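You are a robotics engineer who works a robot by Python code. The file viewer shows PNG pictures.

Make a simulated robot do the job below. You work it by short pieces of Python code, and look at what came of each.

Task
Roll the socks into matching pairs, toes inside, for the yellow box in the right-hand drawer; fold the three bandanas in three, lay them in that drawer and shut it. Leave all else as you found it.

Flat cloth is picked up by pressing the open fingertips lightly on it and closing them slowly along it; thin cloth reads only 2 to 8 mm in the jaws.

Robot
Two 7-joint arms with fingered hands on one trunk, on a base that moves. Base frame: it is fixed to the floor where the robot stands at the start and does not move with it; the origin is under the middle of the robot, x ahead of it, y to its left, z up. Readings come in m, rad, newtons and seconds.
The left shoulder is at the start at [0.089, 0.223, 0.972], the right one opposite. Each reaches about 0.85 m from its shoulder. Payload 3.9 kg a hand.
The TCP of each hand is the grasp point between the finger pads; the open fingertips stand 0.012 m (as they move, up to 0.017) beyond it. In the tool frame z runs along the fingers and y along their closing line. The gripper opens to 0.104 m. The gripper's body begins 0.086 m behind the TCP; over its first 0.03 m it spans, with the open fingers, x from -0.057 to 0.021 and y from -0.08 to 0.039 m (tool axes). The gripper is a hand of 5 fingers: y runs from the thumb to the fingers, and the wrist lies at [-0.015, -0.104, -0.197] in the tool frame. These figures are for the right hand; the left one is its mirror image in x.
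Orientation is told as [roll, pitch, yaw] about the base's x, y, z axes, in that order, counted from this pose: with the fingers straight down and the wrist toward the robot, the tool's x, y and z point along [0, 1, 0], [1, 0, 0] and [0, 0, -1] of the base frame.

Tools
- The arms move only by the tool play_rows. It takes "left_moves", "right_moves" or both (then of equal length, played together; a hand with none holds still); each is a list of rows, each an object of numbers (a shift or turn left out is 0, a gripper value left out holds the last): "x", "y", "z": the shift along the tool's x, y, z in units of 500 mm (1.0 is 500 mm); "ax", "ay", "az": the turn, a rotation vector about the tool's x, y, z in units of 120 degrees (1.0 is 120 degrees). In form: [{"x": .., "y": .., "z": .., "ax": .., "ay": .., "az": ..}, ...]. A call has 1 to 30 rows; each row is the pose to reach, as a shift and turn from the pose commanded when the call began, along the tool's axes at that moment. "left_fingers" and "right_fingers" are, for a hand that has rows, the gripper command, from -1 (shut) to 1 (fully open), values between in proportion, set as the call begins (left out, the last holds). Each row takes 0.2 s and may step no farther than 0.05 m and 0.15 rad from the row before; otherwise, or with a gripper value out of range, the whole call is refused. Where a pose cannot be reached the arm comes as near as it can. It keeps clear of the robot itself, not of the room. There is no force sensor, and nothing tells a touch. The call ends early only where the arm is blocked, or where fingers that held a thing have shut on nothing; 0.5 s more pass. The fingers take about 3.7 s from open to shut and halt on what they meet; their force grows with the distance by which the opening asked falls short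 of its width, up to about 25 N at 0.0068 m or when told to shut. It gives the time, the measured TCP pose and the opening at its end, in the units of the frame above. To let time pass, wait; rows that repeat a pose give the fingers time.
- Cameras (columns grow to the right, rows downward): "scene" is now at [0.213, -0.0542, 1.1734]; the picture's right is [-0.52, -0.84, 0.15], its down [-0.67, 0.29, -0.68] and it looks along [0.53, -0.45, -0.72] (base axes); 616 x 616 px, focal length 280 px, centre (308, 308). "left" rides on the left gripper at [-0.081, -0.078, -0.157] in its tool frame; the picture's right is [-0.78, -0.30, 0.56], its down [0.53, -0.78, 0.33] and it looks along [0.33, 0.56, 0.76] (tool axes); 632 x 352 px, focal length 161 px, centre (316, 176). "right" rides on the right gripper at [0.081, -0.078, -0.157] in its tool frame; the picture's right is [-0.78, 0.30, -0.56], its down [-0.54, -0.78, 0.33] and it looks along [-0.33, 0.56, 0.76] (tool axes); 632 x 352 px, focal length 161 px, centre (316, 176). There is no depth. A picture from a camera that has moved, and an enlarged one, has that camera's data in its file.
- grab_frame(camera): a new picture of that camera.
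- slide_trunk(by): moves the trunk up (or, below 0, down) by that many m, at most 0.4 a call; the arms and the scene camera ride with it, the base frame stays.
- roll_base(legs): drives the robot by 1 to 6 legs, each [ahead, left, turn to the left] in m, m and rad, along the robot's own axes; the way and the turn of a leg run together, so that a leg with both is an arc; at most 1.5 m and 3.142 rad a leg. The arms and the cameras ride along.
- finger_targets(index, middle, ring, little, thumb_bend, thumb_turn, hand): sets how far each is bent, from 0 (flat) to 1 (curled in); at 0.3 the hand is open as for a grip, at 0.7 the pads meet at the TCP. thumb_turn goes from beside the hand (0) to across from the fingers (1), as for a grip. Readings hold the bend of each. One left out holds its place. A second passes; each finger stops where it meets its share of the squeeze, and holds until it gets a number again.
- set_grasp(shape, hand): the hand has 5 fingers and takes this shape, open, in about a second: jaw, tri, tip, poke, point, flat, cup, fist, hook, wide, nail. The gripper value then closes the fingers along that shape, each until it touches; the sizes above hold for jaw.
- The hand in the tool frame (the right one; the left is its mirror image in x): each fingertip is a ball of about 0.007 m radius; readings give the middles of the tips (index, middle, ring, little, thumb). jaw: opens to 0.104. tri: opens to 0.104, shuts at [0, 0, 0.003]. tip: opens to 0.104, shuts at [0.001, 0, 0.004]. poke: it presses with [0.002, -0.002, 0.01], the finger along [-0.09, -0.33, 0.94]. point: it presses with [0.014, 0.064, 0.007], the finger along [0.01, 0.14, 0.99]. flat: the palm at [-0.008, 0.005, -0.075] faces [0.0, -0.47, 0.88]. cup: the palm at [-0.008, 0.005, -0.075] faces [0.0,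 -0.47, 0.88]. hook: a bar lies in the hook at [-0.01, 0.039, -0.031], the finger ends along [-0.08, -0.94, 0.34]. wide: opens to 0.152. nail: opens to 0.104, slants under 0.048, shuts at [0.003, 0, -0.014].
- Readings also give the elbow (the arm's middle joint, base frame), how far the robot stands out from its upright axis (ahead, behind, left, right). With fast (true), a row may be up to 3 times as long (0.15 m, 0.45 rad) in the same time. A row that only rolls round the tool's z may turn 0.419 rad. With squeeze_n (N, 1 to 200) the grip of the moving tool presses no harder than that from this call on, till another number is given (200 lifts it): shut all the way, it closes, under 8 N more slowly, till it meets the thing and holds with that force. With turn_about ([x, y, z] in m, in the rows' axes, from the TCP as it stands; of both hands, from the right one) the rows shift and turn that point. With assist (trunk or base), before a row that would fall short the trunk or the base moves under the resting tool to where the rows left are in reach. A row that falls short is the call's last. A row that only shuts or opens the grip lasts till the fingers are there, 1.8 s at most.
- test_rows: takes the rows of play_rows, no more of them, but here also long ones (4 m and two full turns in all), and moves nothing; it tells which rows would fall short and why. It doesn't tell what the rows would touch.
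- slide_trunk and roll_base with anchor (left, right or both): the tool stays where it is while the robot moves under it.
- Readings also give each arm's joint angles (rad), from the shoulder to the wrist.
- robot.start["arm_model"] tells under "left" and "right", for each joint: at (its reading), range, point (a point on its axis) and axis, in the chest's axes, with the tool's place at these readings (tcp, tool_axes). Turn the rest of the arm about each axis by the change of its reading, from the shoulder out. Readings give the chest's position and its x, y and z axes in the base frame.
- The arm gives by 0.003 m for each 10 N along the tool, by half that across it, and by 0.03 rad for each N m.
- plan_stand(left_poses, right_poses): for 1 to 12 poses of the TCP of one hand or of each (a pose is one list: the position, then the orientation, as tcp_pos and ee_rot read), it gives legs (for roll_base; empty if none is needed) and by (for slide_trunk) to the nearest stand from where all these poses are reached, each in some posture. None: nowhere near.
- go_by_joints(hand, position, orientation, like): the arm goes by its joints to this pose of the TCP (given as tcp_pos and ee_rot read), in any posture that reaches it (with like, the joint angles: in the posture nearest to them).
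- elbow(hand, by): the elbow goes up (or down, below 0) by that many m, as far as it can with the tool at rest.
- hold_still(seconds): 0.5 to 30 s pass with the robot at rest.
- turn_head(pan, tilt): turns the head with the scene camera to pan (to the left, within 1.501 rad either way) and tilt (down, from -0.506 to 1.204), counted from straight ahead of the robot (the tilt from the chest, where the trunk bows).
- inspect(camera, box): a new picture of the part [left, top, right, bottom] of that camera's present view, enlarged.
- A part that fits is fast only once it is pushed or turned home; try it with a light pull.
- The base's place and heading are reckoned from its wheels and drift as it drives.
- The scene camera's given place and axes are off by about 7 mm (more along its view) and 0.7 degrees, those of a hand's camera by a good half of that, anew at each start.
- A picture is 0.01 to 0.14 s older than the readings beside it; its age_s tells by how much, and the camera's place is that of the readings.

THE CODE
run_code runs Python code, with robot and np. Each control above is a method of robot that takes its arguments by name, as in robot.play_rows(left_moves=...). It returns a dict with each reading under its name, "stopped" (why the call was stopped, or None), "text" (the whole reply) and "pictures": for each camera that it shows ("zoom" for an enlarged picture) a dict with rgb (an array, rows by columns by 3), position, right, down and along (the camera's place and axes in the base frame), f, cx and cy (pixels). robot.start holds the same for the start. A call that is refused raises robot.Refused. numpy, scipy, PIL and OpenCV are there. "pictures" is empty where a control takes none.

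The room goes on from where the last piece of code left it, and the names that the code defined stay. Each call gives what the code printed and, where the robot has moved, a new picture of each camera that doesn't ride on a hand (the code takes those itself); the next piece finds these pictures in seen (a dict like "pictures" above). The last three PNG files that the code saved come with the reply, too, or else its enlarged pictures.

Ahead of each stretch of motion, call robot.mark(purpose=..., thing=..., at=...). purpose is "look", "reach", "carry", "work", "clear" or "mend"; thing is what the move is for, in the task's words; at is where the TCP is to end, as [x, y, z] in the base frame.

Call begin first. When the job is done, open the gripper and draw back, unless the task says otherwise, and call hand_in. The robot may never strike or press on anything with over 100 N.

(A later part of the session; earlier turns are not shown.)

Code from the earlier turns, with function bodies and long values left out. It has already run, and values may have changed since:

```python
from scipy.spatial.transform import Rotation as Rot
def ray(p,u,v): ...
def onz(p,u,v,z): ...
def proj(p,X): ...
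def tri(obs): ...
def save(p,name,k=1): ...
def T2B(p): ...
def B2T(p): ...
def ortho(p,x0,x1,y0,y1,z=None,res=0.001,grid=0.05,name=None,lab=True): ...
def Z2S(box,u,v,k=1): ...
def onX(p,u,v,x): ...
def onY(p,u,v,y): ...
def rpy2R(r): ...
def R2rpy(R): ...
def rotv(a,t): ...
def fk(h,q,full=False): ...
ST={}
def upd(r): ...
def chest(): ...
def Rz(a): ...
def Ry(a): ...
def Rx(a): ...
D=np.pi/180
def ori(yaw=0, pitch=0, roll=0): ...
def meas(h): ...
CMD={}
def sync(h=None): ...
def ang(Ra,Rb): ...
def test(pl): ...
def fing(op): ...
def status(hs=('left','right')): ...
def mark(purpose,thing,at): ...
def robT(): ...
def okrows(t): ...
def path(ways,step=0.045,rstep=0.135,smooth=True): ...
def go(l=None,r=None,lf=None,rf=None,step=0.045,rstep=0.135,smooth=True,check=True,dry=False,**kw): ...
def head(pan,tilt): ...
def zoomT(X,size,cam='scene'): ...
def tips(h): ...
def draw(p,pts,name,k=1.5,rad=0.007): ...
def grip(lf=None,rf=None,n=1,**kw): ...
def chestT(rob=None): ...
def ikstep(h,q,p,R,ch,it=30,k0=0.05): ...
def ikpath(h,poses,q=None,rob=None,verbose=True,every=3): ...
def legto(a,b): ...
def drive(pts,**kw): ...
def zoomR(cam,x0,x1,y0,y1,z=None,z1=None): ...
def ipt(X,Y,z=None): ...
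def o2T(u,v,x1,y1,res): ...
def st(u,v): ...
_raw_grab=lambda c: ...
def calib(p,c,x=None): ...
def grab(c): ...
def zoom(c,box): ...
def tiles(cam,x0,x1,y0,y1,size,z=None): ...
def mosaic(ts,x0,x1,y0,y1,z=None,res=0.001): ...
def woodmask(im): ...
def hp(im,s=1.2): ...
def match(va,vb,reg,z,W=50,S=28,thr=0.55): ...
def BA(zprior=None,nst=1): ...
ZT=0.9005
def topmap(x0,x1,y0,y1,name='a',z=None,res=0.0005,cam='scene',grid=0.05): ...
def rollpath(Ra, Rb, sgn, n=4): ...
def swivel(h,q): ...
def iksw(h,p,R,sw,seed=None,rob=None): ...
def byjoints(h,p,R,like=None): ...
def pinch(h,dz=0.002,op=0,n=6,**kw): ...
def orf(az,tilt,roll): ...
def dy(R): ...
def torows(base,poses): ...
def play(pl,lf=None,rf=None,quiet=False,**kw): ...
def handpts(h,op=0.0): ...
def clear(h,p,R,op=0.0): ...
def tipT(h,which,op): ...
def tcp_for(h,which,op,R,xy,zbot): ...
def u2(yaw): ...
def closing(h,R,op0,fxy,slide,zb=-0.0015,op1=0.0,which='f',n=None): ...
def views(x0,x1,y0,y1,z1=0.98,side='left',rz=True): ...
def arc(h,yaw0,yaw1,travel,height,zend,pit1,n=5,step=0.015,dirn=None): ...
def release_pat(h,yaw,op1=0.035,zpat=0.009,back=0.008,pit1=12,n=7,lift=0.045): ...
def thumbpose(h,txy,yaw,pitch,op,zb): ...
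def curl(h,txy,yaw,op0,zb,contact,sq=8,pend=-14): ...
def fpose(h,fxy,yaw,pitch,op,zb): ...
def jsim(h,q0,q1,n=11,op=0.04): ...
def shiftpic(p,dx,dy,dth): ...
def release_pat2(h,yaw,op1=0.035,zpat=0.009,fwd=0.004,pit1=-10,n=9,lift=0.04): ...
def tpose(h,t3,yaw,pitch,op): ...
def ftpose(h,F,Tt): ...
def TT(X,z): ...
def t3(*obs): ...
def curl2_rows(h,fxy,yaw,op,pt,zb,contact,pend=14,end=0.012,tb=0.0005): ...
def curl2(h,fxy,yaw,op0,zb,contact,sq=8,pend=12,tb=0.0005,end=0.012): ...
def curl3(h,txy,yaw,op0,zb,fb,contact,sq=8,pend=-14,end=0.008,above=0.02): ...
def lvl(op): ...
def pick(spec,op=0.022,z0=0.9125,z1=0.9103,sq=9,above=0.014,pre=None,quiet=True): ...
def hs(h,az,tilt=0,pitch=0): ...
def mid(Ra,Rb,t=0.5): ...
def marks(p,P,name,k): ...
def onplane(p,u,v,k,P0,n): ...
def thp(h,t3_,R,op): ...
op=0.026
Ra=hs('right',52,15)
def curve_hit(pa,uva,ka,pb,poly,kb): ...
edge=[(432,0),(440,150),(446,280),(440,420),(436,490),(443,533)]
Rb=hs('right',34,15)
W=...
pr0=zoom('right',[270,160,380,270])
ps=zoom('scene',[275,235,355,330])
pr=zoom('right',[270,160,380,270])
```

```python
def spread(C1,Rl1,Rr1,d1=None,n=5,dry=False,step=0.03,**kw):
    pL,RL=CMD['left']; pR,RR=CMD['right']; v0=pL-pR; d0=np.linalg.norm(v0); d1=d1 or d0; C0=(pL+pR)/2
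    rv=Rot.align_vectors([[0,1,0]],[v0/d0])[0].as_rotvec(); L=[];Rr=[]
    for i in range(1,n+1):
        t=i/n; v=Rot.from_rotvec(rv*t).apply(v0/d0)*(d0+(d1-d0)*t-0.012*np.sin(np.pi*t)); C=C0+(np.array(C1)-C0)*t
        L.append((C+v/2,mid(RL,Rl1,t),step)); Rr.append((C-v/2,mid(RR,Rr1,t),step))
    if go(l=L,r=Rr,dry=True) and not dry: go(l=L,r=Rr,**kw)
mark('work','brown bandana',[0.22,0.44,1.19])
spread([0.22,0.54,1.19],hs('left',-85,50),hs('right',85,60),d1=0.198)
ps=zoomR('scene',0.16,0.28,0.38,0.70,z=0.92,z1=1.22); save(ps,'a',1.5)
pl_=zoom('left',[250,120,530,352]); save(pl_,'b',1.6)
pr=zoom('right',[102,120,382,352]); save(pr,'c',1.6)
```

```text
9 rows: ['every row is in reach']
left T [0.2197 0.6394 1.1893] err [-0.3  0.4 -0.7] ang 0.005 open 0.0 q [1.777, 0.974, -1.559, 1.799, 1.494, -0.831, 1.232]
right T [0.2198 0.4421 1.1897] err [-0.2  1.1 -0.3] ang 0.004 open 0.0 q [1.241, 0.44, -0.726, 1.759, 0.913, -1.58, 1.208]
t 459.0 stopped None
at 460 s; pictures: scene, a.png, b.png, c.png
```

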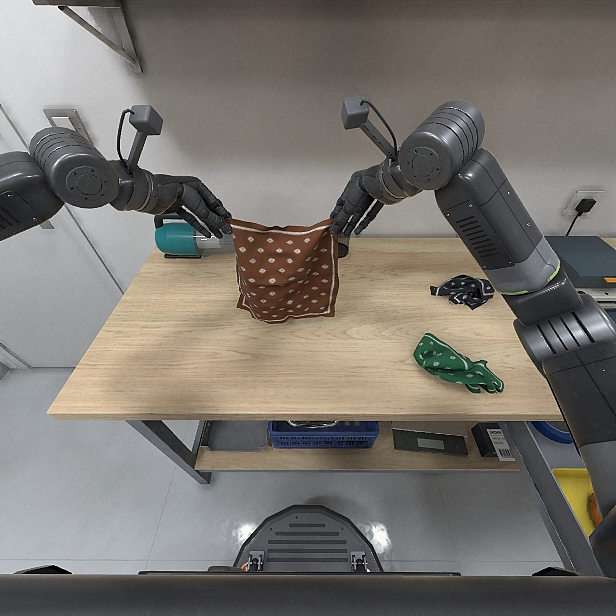

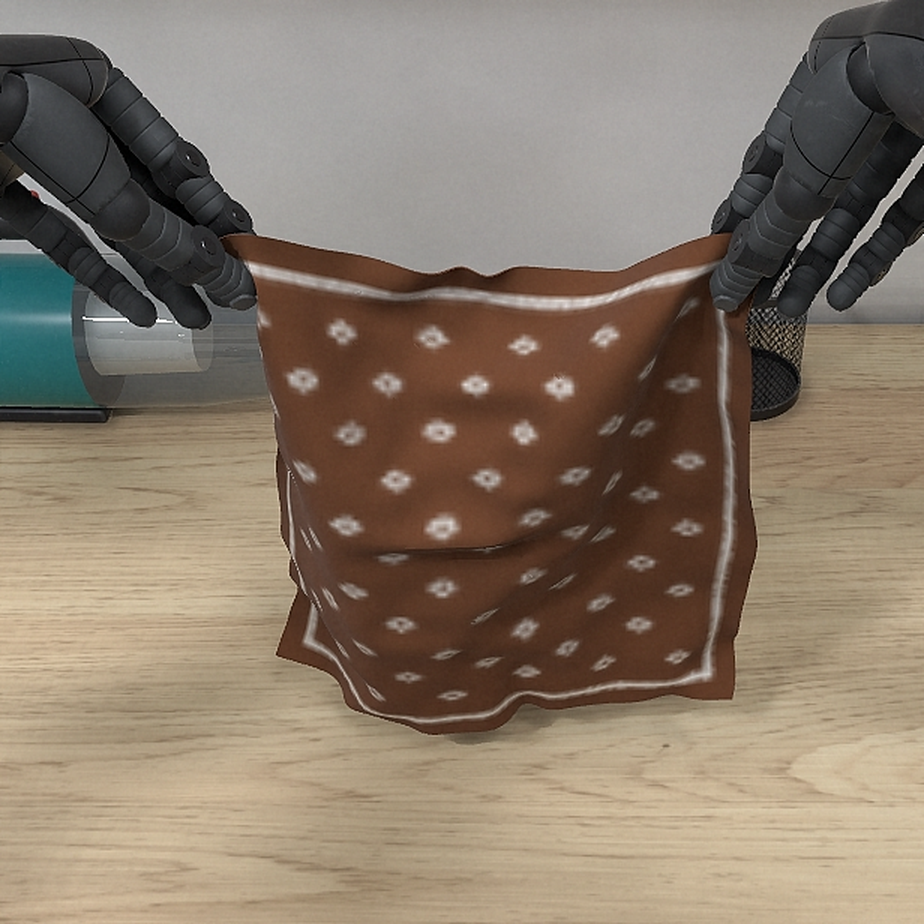

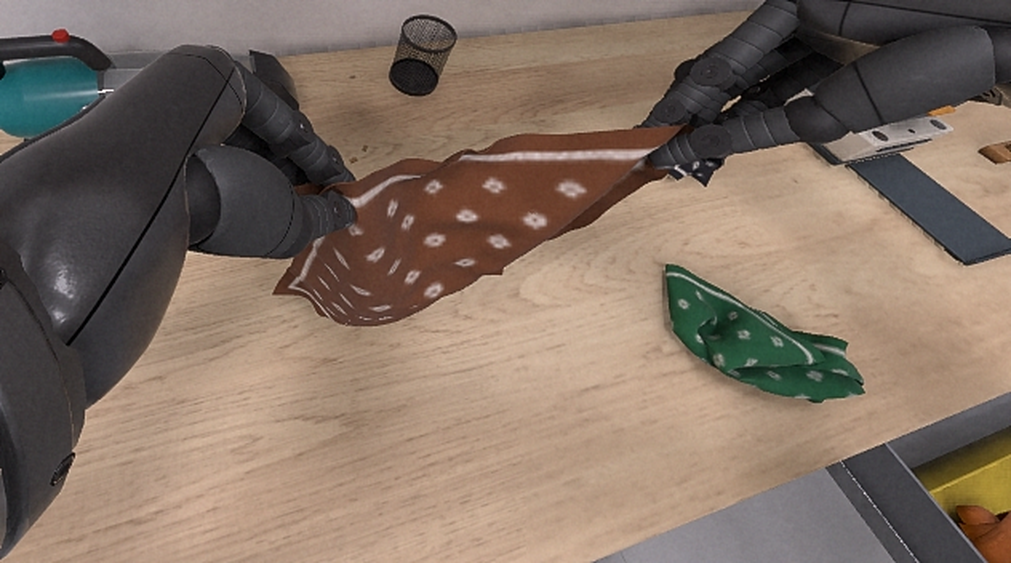

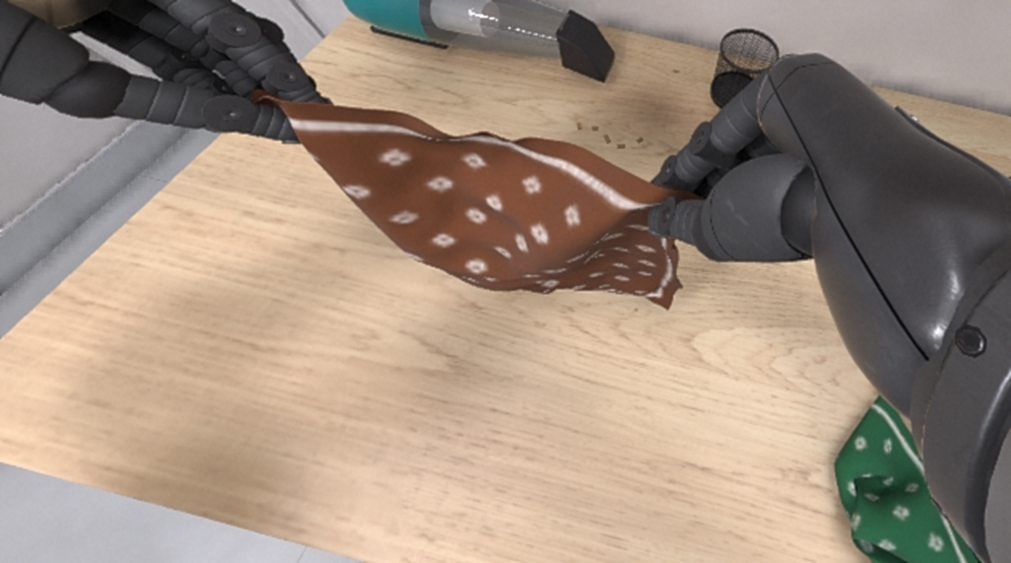

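```python
BL=t3((ps,277,656,1.5),(pl_,274,293,1.6))[0]; BR=t3((ps,733,699,1.5),(pl_,503,274,1.6),(pr,668,308,1.6))[0]
print(BL,BR,np.linalg.norm(BL-BR))
print('white TR',t3((ps,722,268,1.5),(pl_,655,155,1.6)),'white BR',t3((ps,708,678,1.5),(pr,660,297,1.6)))
print('top mid',t3((ps,462,268,1.5),(pr,482,132,1.6)))
print(B2T(np.array(tips('left'))).round(4)[[0,1,4]],B2T(np.array(tips('right'))).round(4)[[0,1,4]])
```

```text
[0.2488 0.6715 0.938 ] [0.2176 0.4252 0.9398] 0.24827478728215635
white TR (array([0.2148, 0.4477, 1.1895]), array([0.003, 0.003])) white BR (array([0.2258, 0.4375, 0.9452]), array([0.0006, 0.0006]))
top mid (array([0.2396, 0.5508, 1.1784]), array([0.0003, 0.0003]))
[[0.226  0.6316 1.189 ]
 [0.2219 0.6452 1.1793]
 [0.2141 0.638  1.1856]] [[0.2245 0.4504 1.1886]
 [0.2201 0.4336 1.1786]
 [0.2128 0.4447 1.1866]]
at 460 s; pictures: none, as the robot has not moved
```

```python
q=zoom('left',[295,185,355,255]); save(q,'b',1.6)
q=zoom('scene',[215,205,265,275]); save(q,'a',1.4)
q=zoom('right',[125,135,185,185]); save(q,'c',1.6)
```

```text
at 460 s; pictures: b.png, a.png, c.png
```

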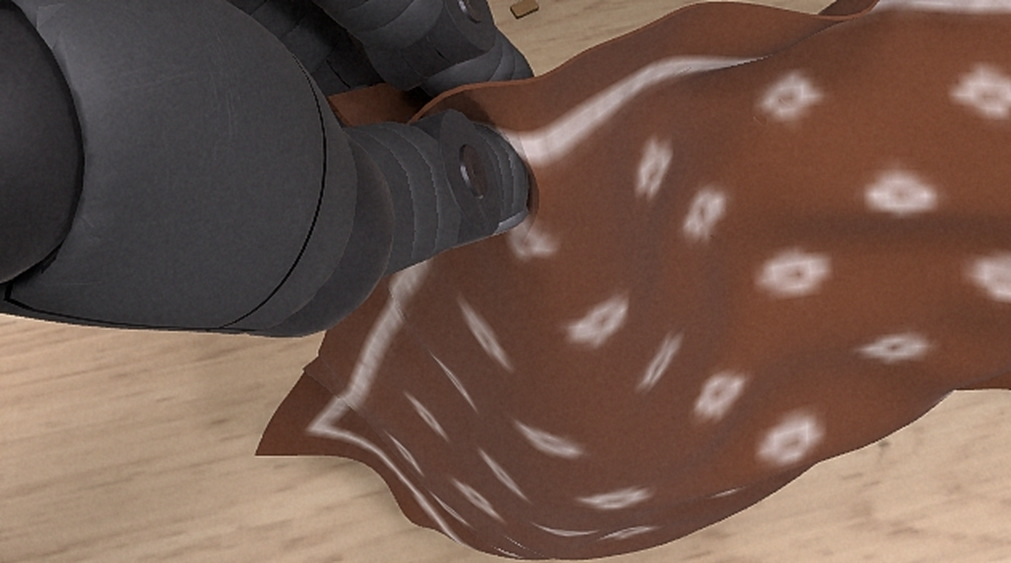

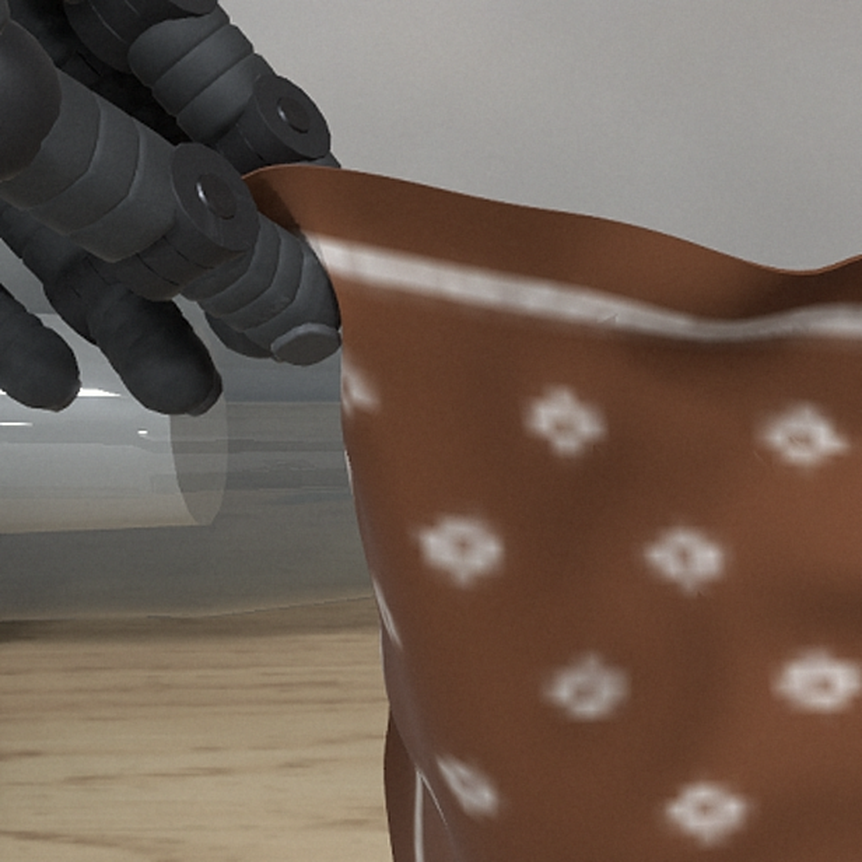

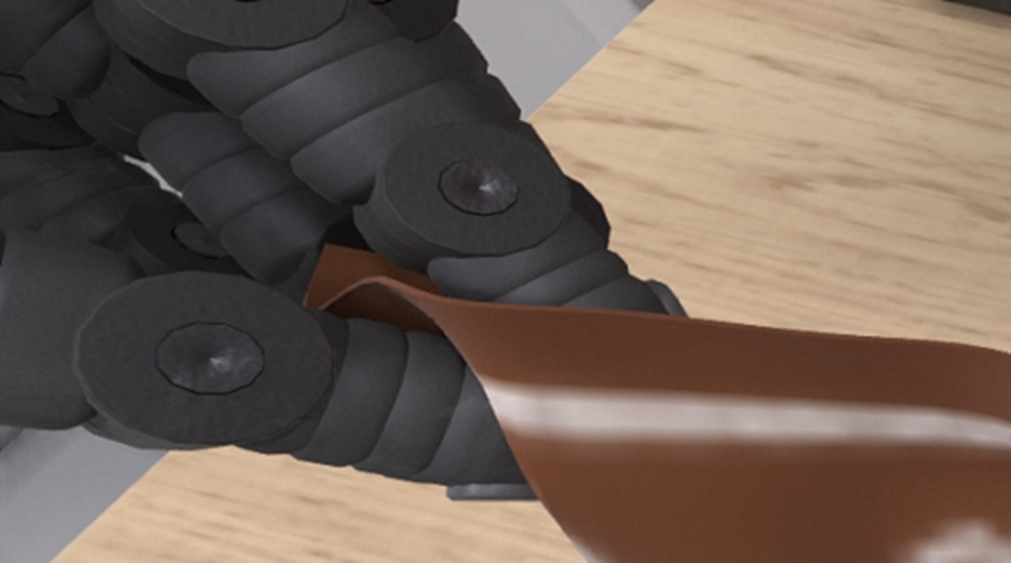

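```python
def RY(deg): return Ry(deg*D)
def two(Xz,Yc,d,RL,RR):
    return ([ (np.array([x,Yc+d/2,z]),RY(p)@RL) for x,z,p in Xz],[ (np.array([x,Yc-d/2,z]),RY(p)@RR) for x,z,p in Xz])
RL0=hs('left',-88,50); RR0=hs('right',88,55)
seq=[(0.07,1.19,0),(0.02,1.18,0),(-0.035,1.16,0),(-0.035,1.09,0),(0.05,1.07,0),(0.13,1.03,5),(0.19,0.96,10),(0.14,0.99,-10),(0.09,0.96,-30),(0.065,0.925,-45)]
for rx in(-0.44,-0.50):
  for Yc in(0.62,):
    print('base',rx,'Yc',Yc)
    L,Rr=two(seq,Yc,0.205,RL0,RR0)
    ikpath('left',L,rob=(rx,0.47,0),every=1); ikpath('right',Rr,rob=(rx,0.47,0),every=1)
```

```text
base -0.44 Yc 0.62
0 [0.07  0.722 1.19 ] [ 1.75  1.22 -1.51  1.78  1.78 -0.87  0.82] err 0.000 0.000 elbow [-0.3   1.    1.27] d 0.43
1 [0.02  0.722 1.18 ] [ 1.75  1.36 -1.5   1.97  1.74 -0.86  0.89] err 0.000 0.000 elbow [-0.34  1.01  1.26] d 0.38
2 [-0.035  0.722  1.16 ] [ 1.72  1.52 -1.51  2.17  1.7  -0.82  0.93] err 0.000 0.000 elbow [-0.39  1.02  1.25] d 0.33
3 [-0.035  0.722  1.09 ] [ 1.58  1.54 -1.62  2.19  1.57 -0.63  0.91] err 0.000 0.000 elbow [-0.4   1.02  1.24] d 0.33
4 [0.05  0.722 1.07 ] [ 1.53  1.3  -1.62  1.89  1.65 -0.58  0.8 ] err 0.000 0.000 elbow [-0.32  1.01  1.24] d 0.40
5 [0.13  0.722 1.03 ] [ 1.46  1.04 -1.6   1.48  1.86 -0.64  0.57] err 0.000 0.000 elbow [-0.24  0.97  1.22] d 0.49
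6 [0.19  0.722 0.96 ] [ 1.32  0.76 -1.52  1.01  2.03 -0.74  0.28] err 0.000 0.000 elbow [-0.18  0.91  1.18] d 0.57
7 [0.14  0.722 0.99 ] [ 1.27  1.07 -1.55  1.53  1.81 -0.28  0.4 ] err 0.000 0.000 elbow [-0.26  0.97  1.19] d 0.48
8 [0.09  0.722 0.96 ] [ 1.02  1.18 -1.56  1.72  1.56  0.25  0.35] err 0.000 0.000 elbow [-0.31  0.99  1.17] d 0.44
9 [0.065 0.722 0.925] [ 0.82  1.13 -1.57  1.63  1.36  0.66  0.32] err 0.000 0.000 elbow [-0.31  0.99  1.14] d 0.46
0 [0.07  0.518 1.19 ] [ 1.25  0.29 -0.81  1.79  0.84 -1.53  1.37] err 0.000 0.000 elbow [-0.12  0.17  1.15] d 0.43
1 [0.02  0.518 1.18 ] [ 1.24  0.35 -0.87  1.99  0.85 -1.58  1.53] err 0.000 0.000 elbow [-0.13  0.15  1.15] d 0.38
2 [-0.035  0.518  1.16 ] [ 1.24  0.4  -0.96  2.19  0.84 -1.61  1.71] err 0.000 0.000 elbow [-0.13  0.14  1.15] d 0.32
3 [-0.035  0.518  1.09 ] [ 1.07  0.45 -1.06  2.22  0.67 -1.5   1.69] err 0.000 0.000 elbow [-0.16  0.12  1.11] d 0.32
4 [0.05  0.518 1.07 ] [ 1.07  0.42 -1.03  1.92  0.7  -1.3   1.49] err 0.000 0.000 elbow [-0.15  0.13  1.11] d 0.40
5 [0.13  0.518 1.03 ] [ 1.1   0.33 -1.04  1.51  0.83 -1.13  1.27] err 0.000 0.000 elbow [-0.14  0.16  1.11] d 0.49
6 [0.19  0.518 0.96 ] [ 1.12  0.18 -1.05  1.04  0.98 -0.95  1.  ] err 0.000 0.000 elbow [-0.13  0.21  1.11] d 0.57
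7 [0.14  0.518 0.99 ] [ 1.    0.38 -1.14  1.58  0.48 -0.87  1.4 ] err 0.000 0.000 elbow [-0.16  0.15  1.08] d 0.47
8 [0.09  0.518 0.96 ] [ 0.67  0.42 -1.1   1.78 -0.22 -0.74  1.6 ] err 0.000 0.000 elbow [-0.23  0.13  1.01] d 0.43
9 [0.065 0.518 0.925] [ 0.33  0.32 -0.9   1.71 -0.89 -0.46  1.77] err 0.000 0.000 elbow [-0.32  0.16  0.95] d 0.44
base -0.5 Yc 0.62
0 [0.07  0.722 1.19 ] [ 1.71  1.06 -1.49  1.52  1.83 -0.88  0.7 ] err 0.000 0.000 elbow [-0.31  0.97  1.27] d 0.48
1 [0.02  0.722 1.18 ] [ 1.71  1.2  -1.5   1.75  1.78 -0.85  0.79] err 0.000 0.000 elbow [-0.35  1.    1.26] d 0.44
2 [-0.035  0.722  1.16 ] [ 1.69  1.36 -1.51  1.97  1.72 -0.81  0.87] err 0.000 0.000 elbow [-0.4   1.01  1.25] d 0.38
3 [-0.035  0.722  1.09 ] [ 1.55  1.37 -1.59  1.99  1.63 -0.63  0.85] err 0.000 0.000 elbow [-0.4   1.01  1.24] d 0.38
4 [0.05  0.722 1.07 ] [ 1.5   1.14 -1.57  1.65  1.76 -0.61  0.66] err 0.000 0.000 elbow [-0.33  0.99  1.23] d 0.46
5 [0.13  0.722 1.03 ] [ 1.43  0.85 -1.52  1.16  1.96 -0.73  0.39] err 0.000 0.000 elbow [-0.26  0.93  1.21] d 0.55
6 [0.19  0.722 0.96 ] [ 1.33  0.41 -1.36  0.33  2.1  -0.96 -0.05] err 0.000 0.000 elbow [-0.19  0.81  1.17] d 0.63
7 [0.14  0.722 0.99 ] [ 1.25  0.89 -1.46  1.24  2.03 -0.39  0.13] err 0.000 0.000 elbow [-0.28  0.94  1.17] d 0.54
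8 [0.09  0.722 0.96 ] [ 0.61  0.93 -0.82  1.48  2.11 -0.17 -0.46] err 0.000 0.000 elbow [-0.36  0.95  1.08] d 0.49
9 [0.065 0.722 0.925] [ 0.2   0.54 -0.15  1.42  2.16 -0.46 -1.12] err 0.000 0.000 elbow [-0.41  0.86  0.97] d 0.50
0 [0.07  0.518 1.19 ] [ 1.27  0.22 -0.78  1.54  0.83 -1.44  1.2 ] err 0.000 0.000 elbow [-0.17  0.2   1.16] d 0.48
1 [0.02  0.518 1.18 ] [ 1.22  0.28 -0.81  1.76  0.82 -1.51  1.34] err 0.000 0.000 elbow [-0.18  0.17  1.15] d 0.43
2 [-0.035  0.518  1.16 ] [ 1.18  0.35 -0.87  1.99  0.81 -1.55  1.5 ] err 0.000 0.000 elbow [-0.19  0.15  1.14] d 0.38
3 [-0.035  0.518  1.09 ] [ 1.02  0.39 -0.94  2.01  0.68 -1.43  1.49] err 0.000 0.000 elbow [-0.22  0.14  1.09] d 0.37
4 [0.05  0.518 1.07 ] [ 1.05  0.32 -0.92  1.67  0.71 -1.24  1.29] err 0.000 0.000 elbow [-0.21  0.16  1.1 ] d 0.45
5 [0.13  0.518 1.03 ] [ 1.13  0.19 -0.93  1.19  0.86 -1.08  1.04] err 0.000 0.000 elbow [-0.19  0.2   1.12] d 0.54
6 [0.19  0.518 0.96 ] [ 1.25 -0.07 -0.9   0.43  1.1  -0.86  0.59] err 0.000 0.000 elbow [-0.17  0.29  1.15] d 0.62
7 [0.14  0.518 0.99 ] [ 1.06  0.28 -1.1   1.29  0.62 -0.75  1.2 ] err 0.000 0.000 elbow [-0.2   0.18  1.09] d 0.53
8 [0.09  0.518 0.96 ] [ 0.72  0.33 -1.01  1.55 -0.11 -0.6   1.46] err 0.000 0.000 elbow [-0.27  0.16  1.01] d 0.48
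9 [0.065 0.518 0.925] [ 0.36  0.17 -0.71  1.5  -0.74 -0.27  1.53] err 0.000 0.000 elbow [-0.36  0.21  0.95] d 0.49
at 460 s; pictures: none, as the robot has not moved
```

```python
mark('carry','brown bandana',[-0.055,0.51,1.165])
drive([[-0.405,0.48,0.0]])
Yc=0.62; dW=0.206
L,Rr=two([(0.05,1.185,0),(-0.02,1.175,3),(-0.055,1.165,5)],Yc,dW,RL0,RR0)
L[0]=(L[0][0]+[0,-0.04,0],L[0][1]); Rr[0]=(Rr[0][0]+[0,-0.038,0],Rr[0][1])
if go(l=L,r=Rr,dry=True): go(l=L,r=Rr,step=0.025)
ps=zoomR('scene',-0.1,0.05,0.44,0.8,z=0.88,z1=1.2); save(ps,'a',1.5)
pl_=zoom('left',[250,120,530,352]); save(pl_,'b',1.6)
pr=zoom('right',[102,120,382,352]); save(pr,'c',1.6)
```

```text
legs [[-0.084, -0.01, -0.0]] now [-0.4051  0.482   0.0042] stopped None out [0.58, 0.33, 0.55, 0.43]
5 rows: ['every row is in reach']
left T [-0.0561  0.723   1.1654] err [-1.1  0.   0.4] ang 0.005 open 0.0 q [1.761, 1.616, -1.464, 2.309, 1.766, -0.942, 1.014]
right T [-0.056   0.518   1.1654] err [-1.   1.   0.4] ang 0.003 open 0.0 q [1.257, 0.389, -0.916, 2.321, 0.967, -1.754, 1.852]
t 465.1 stopped None
at 467 s; pictures: scene, a.png, b.png, c.png
```

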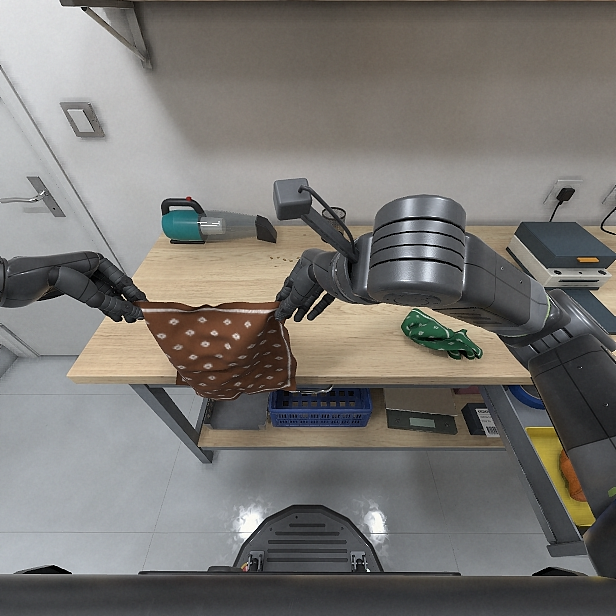

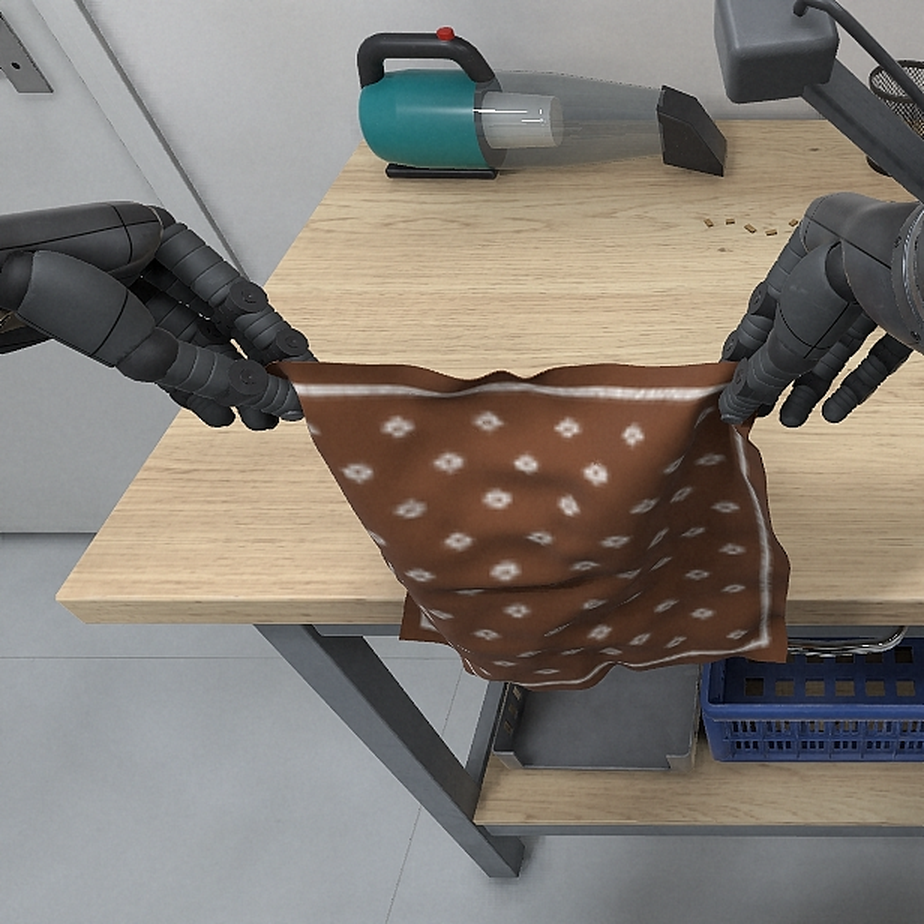

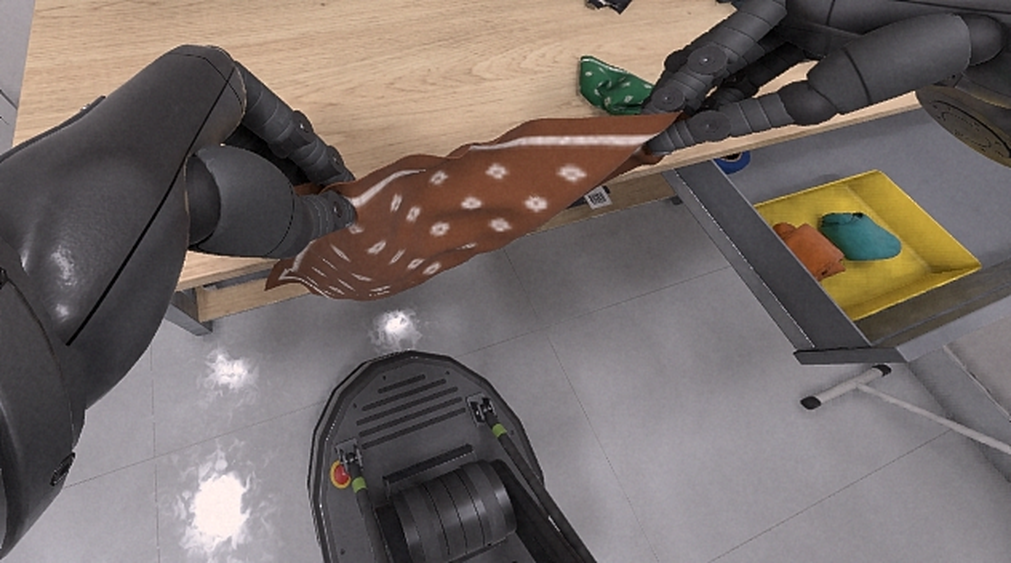

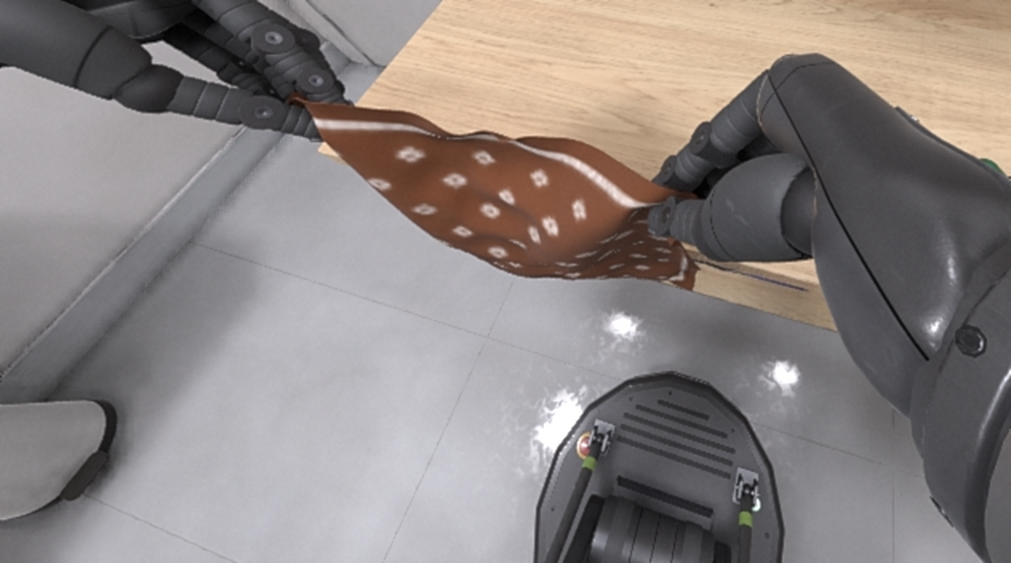

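```python
mark('work','brown bandana',[0.165,0.514,0.985])
dW=0.212
L,Rr=two([(-0.052,1.09,4),(-0.015,1.078,5),(0.05,1.068,8),(0.12,1.035,12),(0.165,0.988,15)],Yc,dW,RL0,RR0)
if go(l=L,r=Rr,dry=True): go(l=L,r=Rr,step=0.022)
ps=topmap(-0.07,0.27,0.44,0.80,'a',z=ZT,res=0.0004,grid=0.02)
pl_=zoom('left',[250,120,530,352]); save(pl_,'b',1.6)
pr=zoom('right',[102,120,382,352]); save(pr,'c',1.6)
```

```text
8 rows: ['every row is in reach']
left T [0.1646 0.726  0.9884] err [-0.4 -0.   0.4] ang 0.005 open 0.0 q [1.45, 0.942, -1.662, 1.344, 1.969, -0.737, 0.538]
right T [0.1645 0.5145 0.9885] err [-0.5  0.5  0.5] ang 0.003 open 0.0 q [1.096, 0.314, -1.047, 1.374, 0.986, -1.141, 1.19]
t 471.6 stopped None
at 473 s; pictures: scene, a.png, b.png, c.png
```

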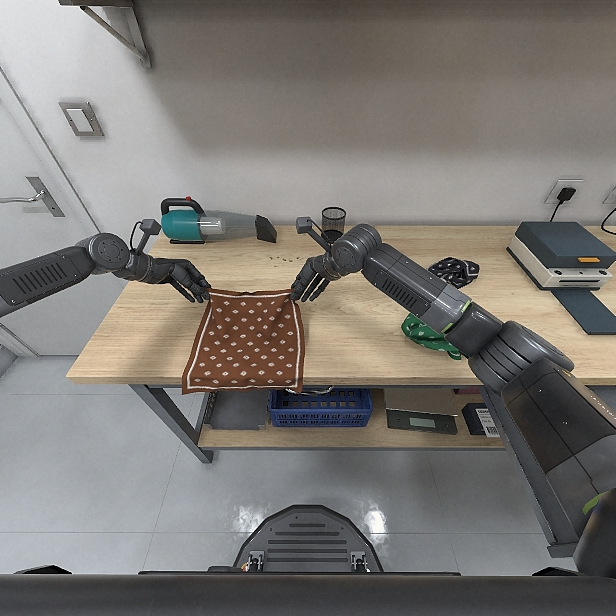

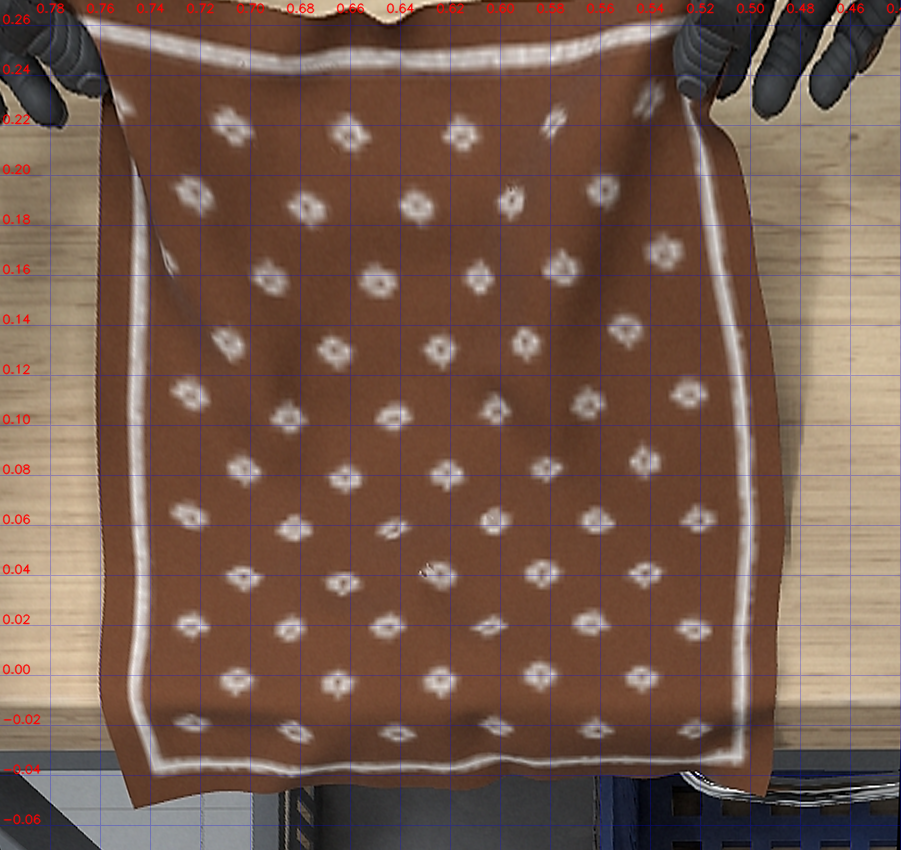

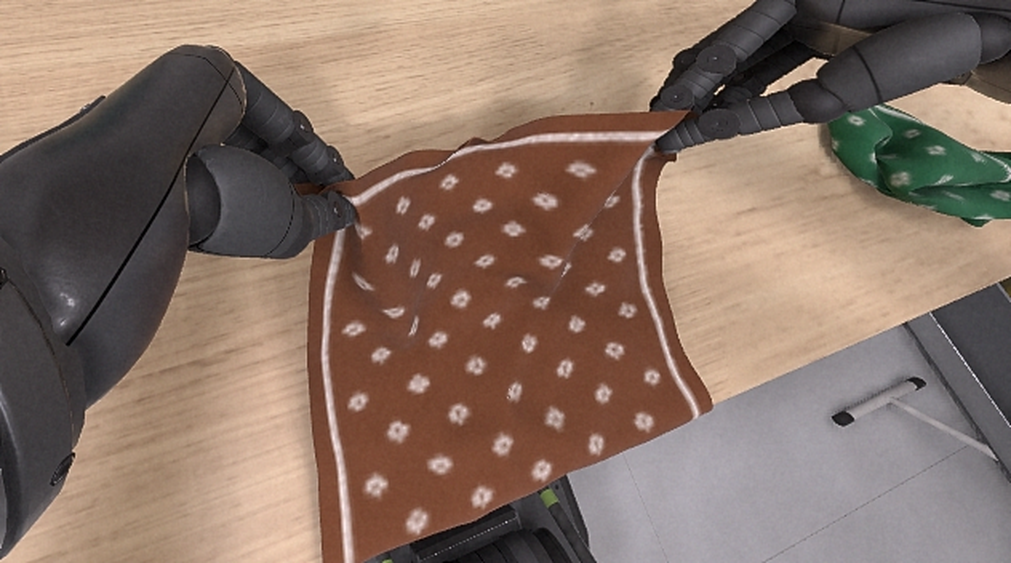

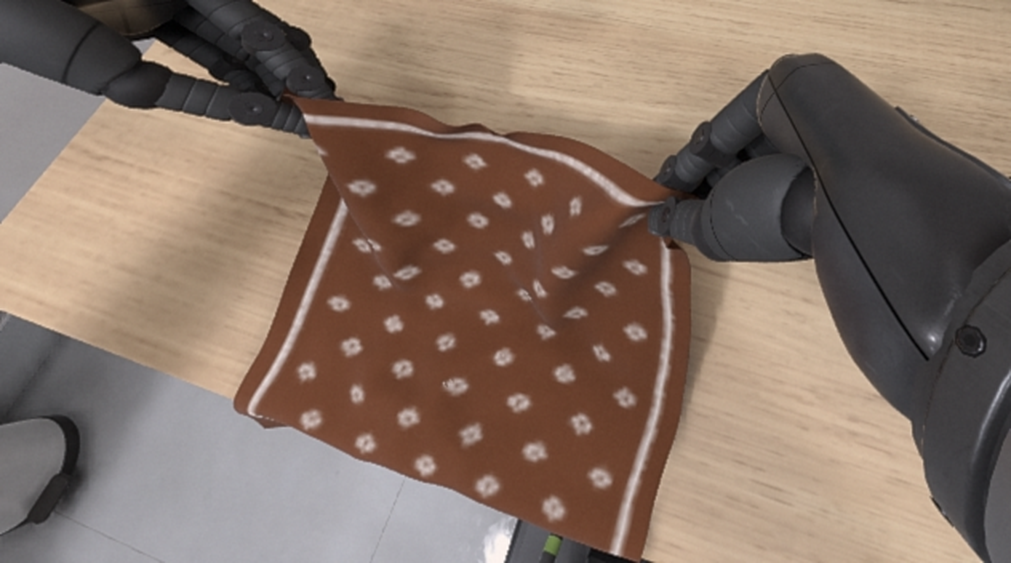

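```python
mark('work','brown bandana',[0.073,0.511,0.925])
Yc1=0.618; dW=0.216
L,Rr=two([(0.181,0.985,14),(0.168,0.980,0),(0.138,0.975,-18),(0.103,0.958,-33),(0.082,0.938,-42),(0.073,0.926,-45)],Yc1,dW,RL0,RR0)
pl=path({'left':L,'right':Rr},0.015,0.12)
ikpath('left',pl['left'],every=5); ikpath('right',pl['right'],every=5)
for h,w in(('left',L),('right',Rr)):
    p_,R_=w[-1]; sx=1 if h=='right' else -1
    for nm,v in dict(wrist=[-0.015*sx,-0.104,-0.197],thumbbase=[0,-0.08,-0.1],thumbmid=[0,-0.045,-0.045],little=[-0.055*sx,0.01,-0.03],heel=[-0.057*sx,-0.06,-0.11]).items(): print(h,nm,(p_+R_@np.array(v)).round(3))
print(go(l=L,r=Rr,dry=True,step=0.015,rstep=0.12))
```

```text
0 [0.179 0.726 0.986] [ 1.43  0.9  -1.63  1.27  1.97 -0.75  0.5 ] err 0.000 0.000 elbow [-0.18  0.95  1.21] d 0.53
5 [0.139 0.726 0.975] [ 1.11  1.16 -1.49  1.7   1.26 -0.1   0.82] err 0.000 0.000 elbow [-0.26  1.    1.18] d 0.45
10 [0.081 0.726 0.937] [ 0.07  0.98 -0.51  1.76  0.58  0.21  0.81] err 0.000 0.000 elbow [-0.36  0.97  1.05] d 0.43
11 [0.073 0.726 0.926] [ 0.02  0.95 -0.49  1.73  0.55  0.29  0.77] err 0.000 0.000 elbow [-0.37  0.97  1.04] d 0.44
0 [0.179 0.511 0.986] [ 1.1   0.3  -1.04  1.31  1.   -1.11  1.14] err 0.000 0.000 elbow [-0.1   0.18  1.11] d 0.52
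5 [0.139 0.51  0.975] [ 0.82  0.46 -1.08  1.77  0.23 -0.85  1.45] err 0.000 0.000 elbow [-0.17  0.13  1.04] d 0.43
10 [0.081 0.51  0.937] [ 0.33  0.41 -0.94  1.84 -0.72 -0.55  1.68] err 0.000 0.000 elbow [-0.28  0.14  0.96] d 0.41
11 [0.073 0.51  0.926] [ 0.25  0.38 -0.88  1.81 -0.9  -0.47  1.75] err 0.000 0.000 elbow [-0.3   0.15  0.95] d 0.42
left wrist [-0.104  0.86   0.949]
left thumbbase [-0.039  0.787  0.922]
left thumbmid [0.016 0.753 0.918]
left little [0.087 0.788 0.923]
left heel [-0.006  0.838  0.914]
right wrist [-0.112  0.388  0.957]
right thumbbase [-0.043  0.455  0.926]
right thumbmid [0.014 0.486 0.92 ]
right little [0.083 0.447 0.927]
right heel [-0.013  0.402  0.921]
12 rows: ['every row is in reach']
True
at 473 s; pictures: scene
```

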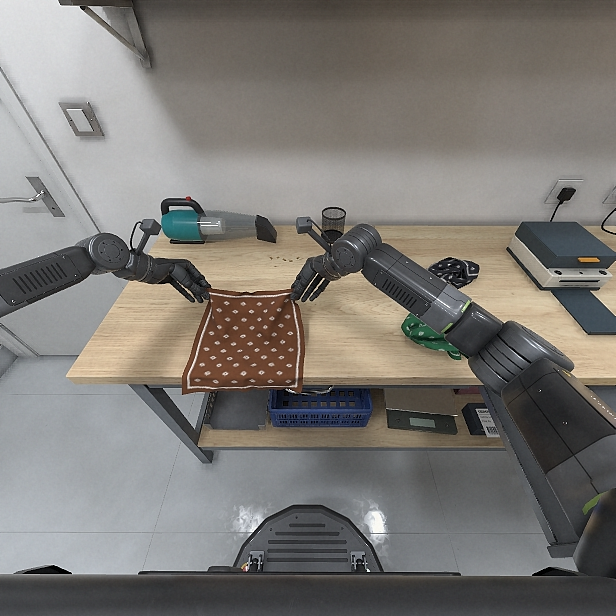

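```python
def two2(Xz,Yc,d,tl=(50,55)):
    L=[];Rr=[]
    for x,z,p,t in Xz:
        L.append((np.array([x,Yc+d/2,z]),RY(p)@hs('left',-88,tl[0]+(66-tl[0])*t))); Rr.append((np.array([x,Yc-d/2,z]),RY(p)@hs('right',88,tl[1]+(66-tl[1])*t)))
    return L,Rr
L,Rr=two2([(0.181,0.985,14,0),(0.168,0.980,0,0.1),(0.138,0.975,-18,0.4),(0.103,0.958,-32,0.8),(0.082,0.940,-40,1),(0.074,0.930,-42,1)],Yc1,dW)
if go(l=L,r=Rr,dry=True,step=0.015,rstep=0.12): go(l=L,r=Rr,step=0.015,rstep=0.12)
ps=topmap(-0.07,0.2,0.44,0.80,'a',z=ZT+0.008,res=0.0004,grid=0.02)
pl_=zoom('left',[280,120,480,300]); save(pl_,'b',1.6)
pr=zoom('right',[152,120,352,300]); save(pr,'c',1.6)
```

```text
12 rows: ['every row is in reach']
left T [0.0737 0.7258 0.931 ] err [-0.3 -0.2  1. ] ang 0.004 open 0.0 q [-0.07, 0.869, -0.358, 1.943, -0.546, -0.201, 1.66]
right T [0.0743 0.5108 0.9305] err [0.3 0.8 0.5] ang 0.003 open 0.0 q [0.499, 0.426, -1.194, 1.873, -0.726, -0.92, 1.698]
t 476.2 stopped None
at 476 s; pictures: scene, a.png, b.png, c.png
```

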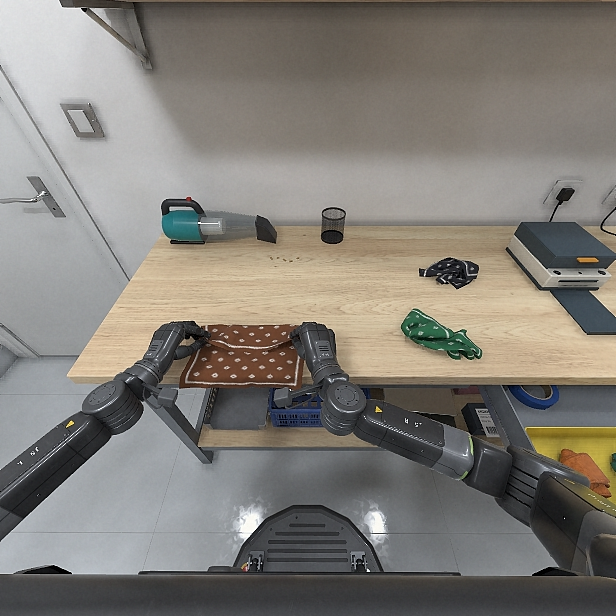

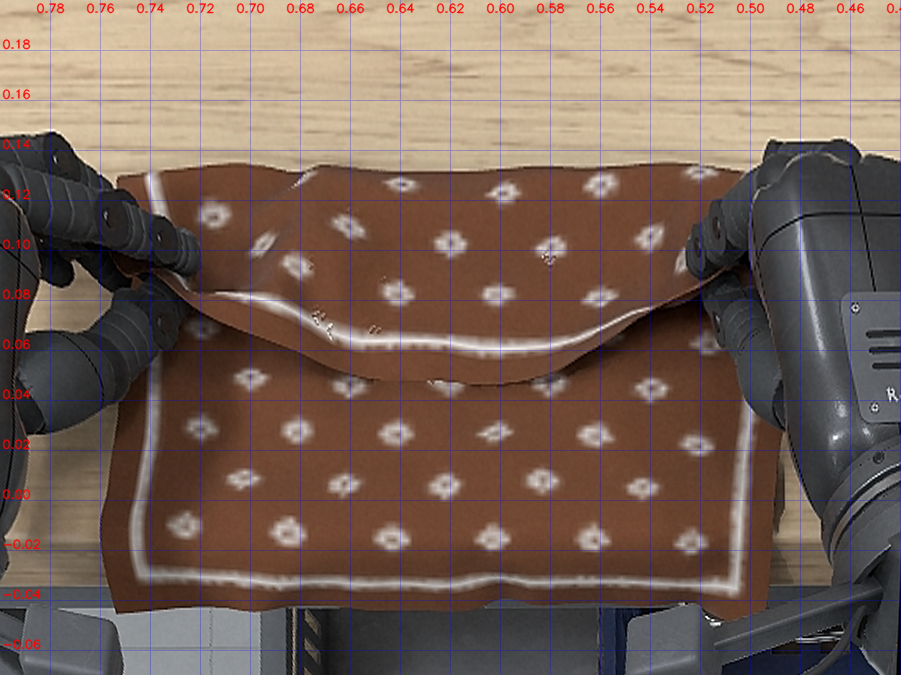

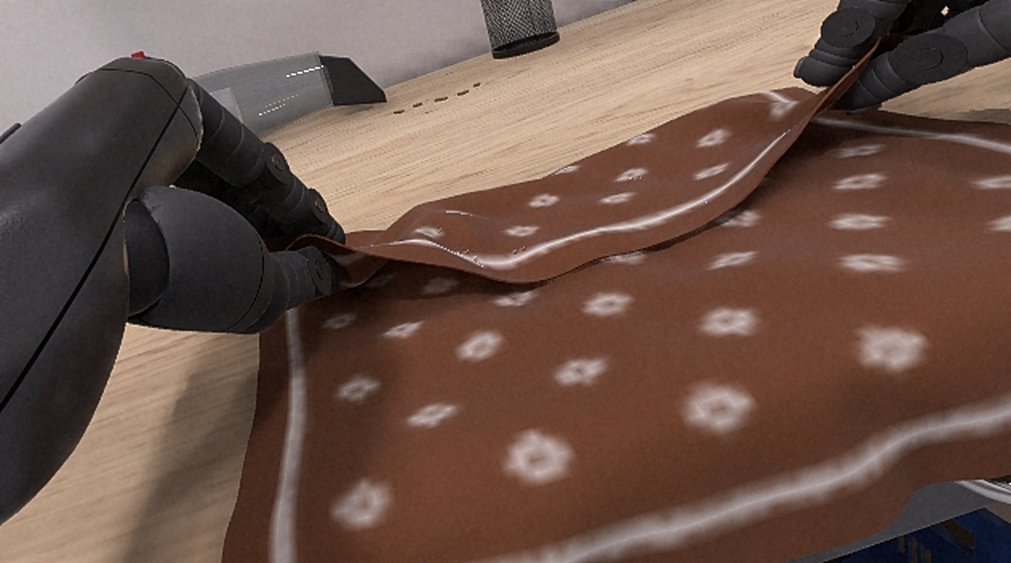

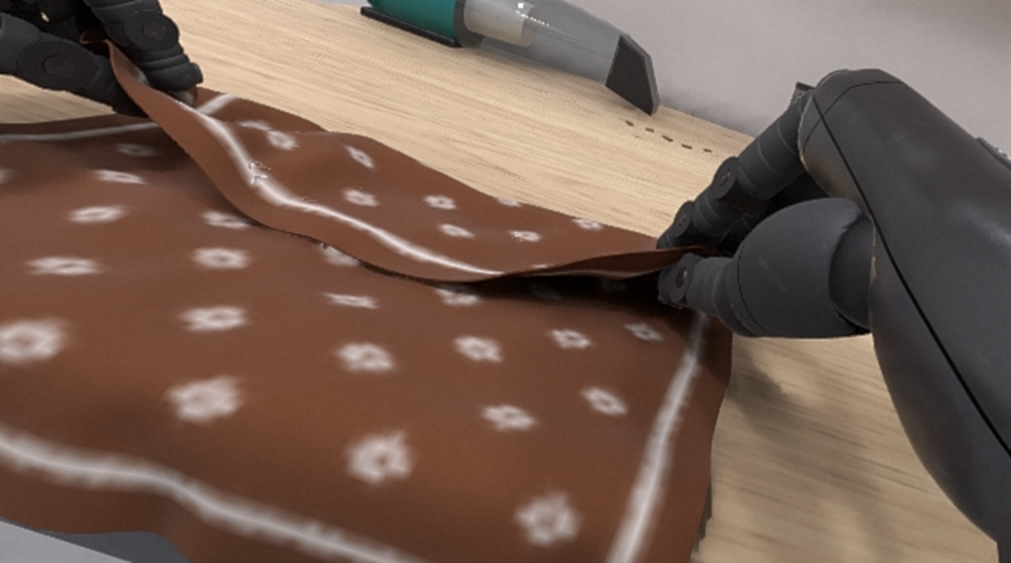

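```python
mark('clear','brown bandana',[0.03,0.45,0.96])
pL,RL=CMD['left']; pR,RR=CMD['right']
offs=[(-0.001,0.001,0.001),(-0.003,0.003,0.002),(-0.007,0.008,0.003),(-0.012,0.018,0.004),(-0.018,0.032,0.007),(-0.026,0.048,0.016),(-0.04,0.06,0.03)]
play({'left':[(pL+np.array(o),RL) for o in offs],'right':[(pR+np.array(o)*[1,-1,1],RR) for o in offs]},lf=0.024,rf=0.024)
ps=topmap(-0.07,0.2,0.44,0.80,'a',z=ZT+0.002,res=0.0004,grid=0.02)
pl_=zoom('left',[280,120,520,330]); save(pl_,'b',1.6)
pr=zoom('right',[112,120,352,330]); save(pr,'c',1.6)
```

```text
left T [0.0339 0.7864 0.9605] err [-0.1  0.4  0.5] ang 0.003 open 0.0222 q [-0.38, 0.976, -0.017, 2.033, -0.515, -0.075, 1.726]
right T [0.0334 0.4506 0.9611] err [-0.6  0.6  1.1] ang 0.003 open 0.0256 q [0.443, 0.646, -1.166, 2.143, -0.681, -0.967, 1.677]
t 478.5 stopped None
at 478 s; pictures: scene, a.png, b.png, c.png
```

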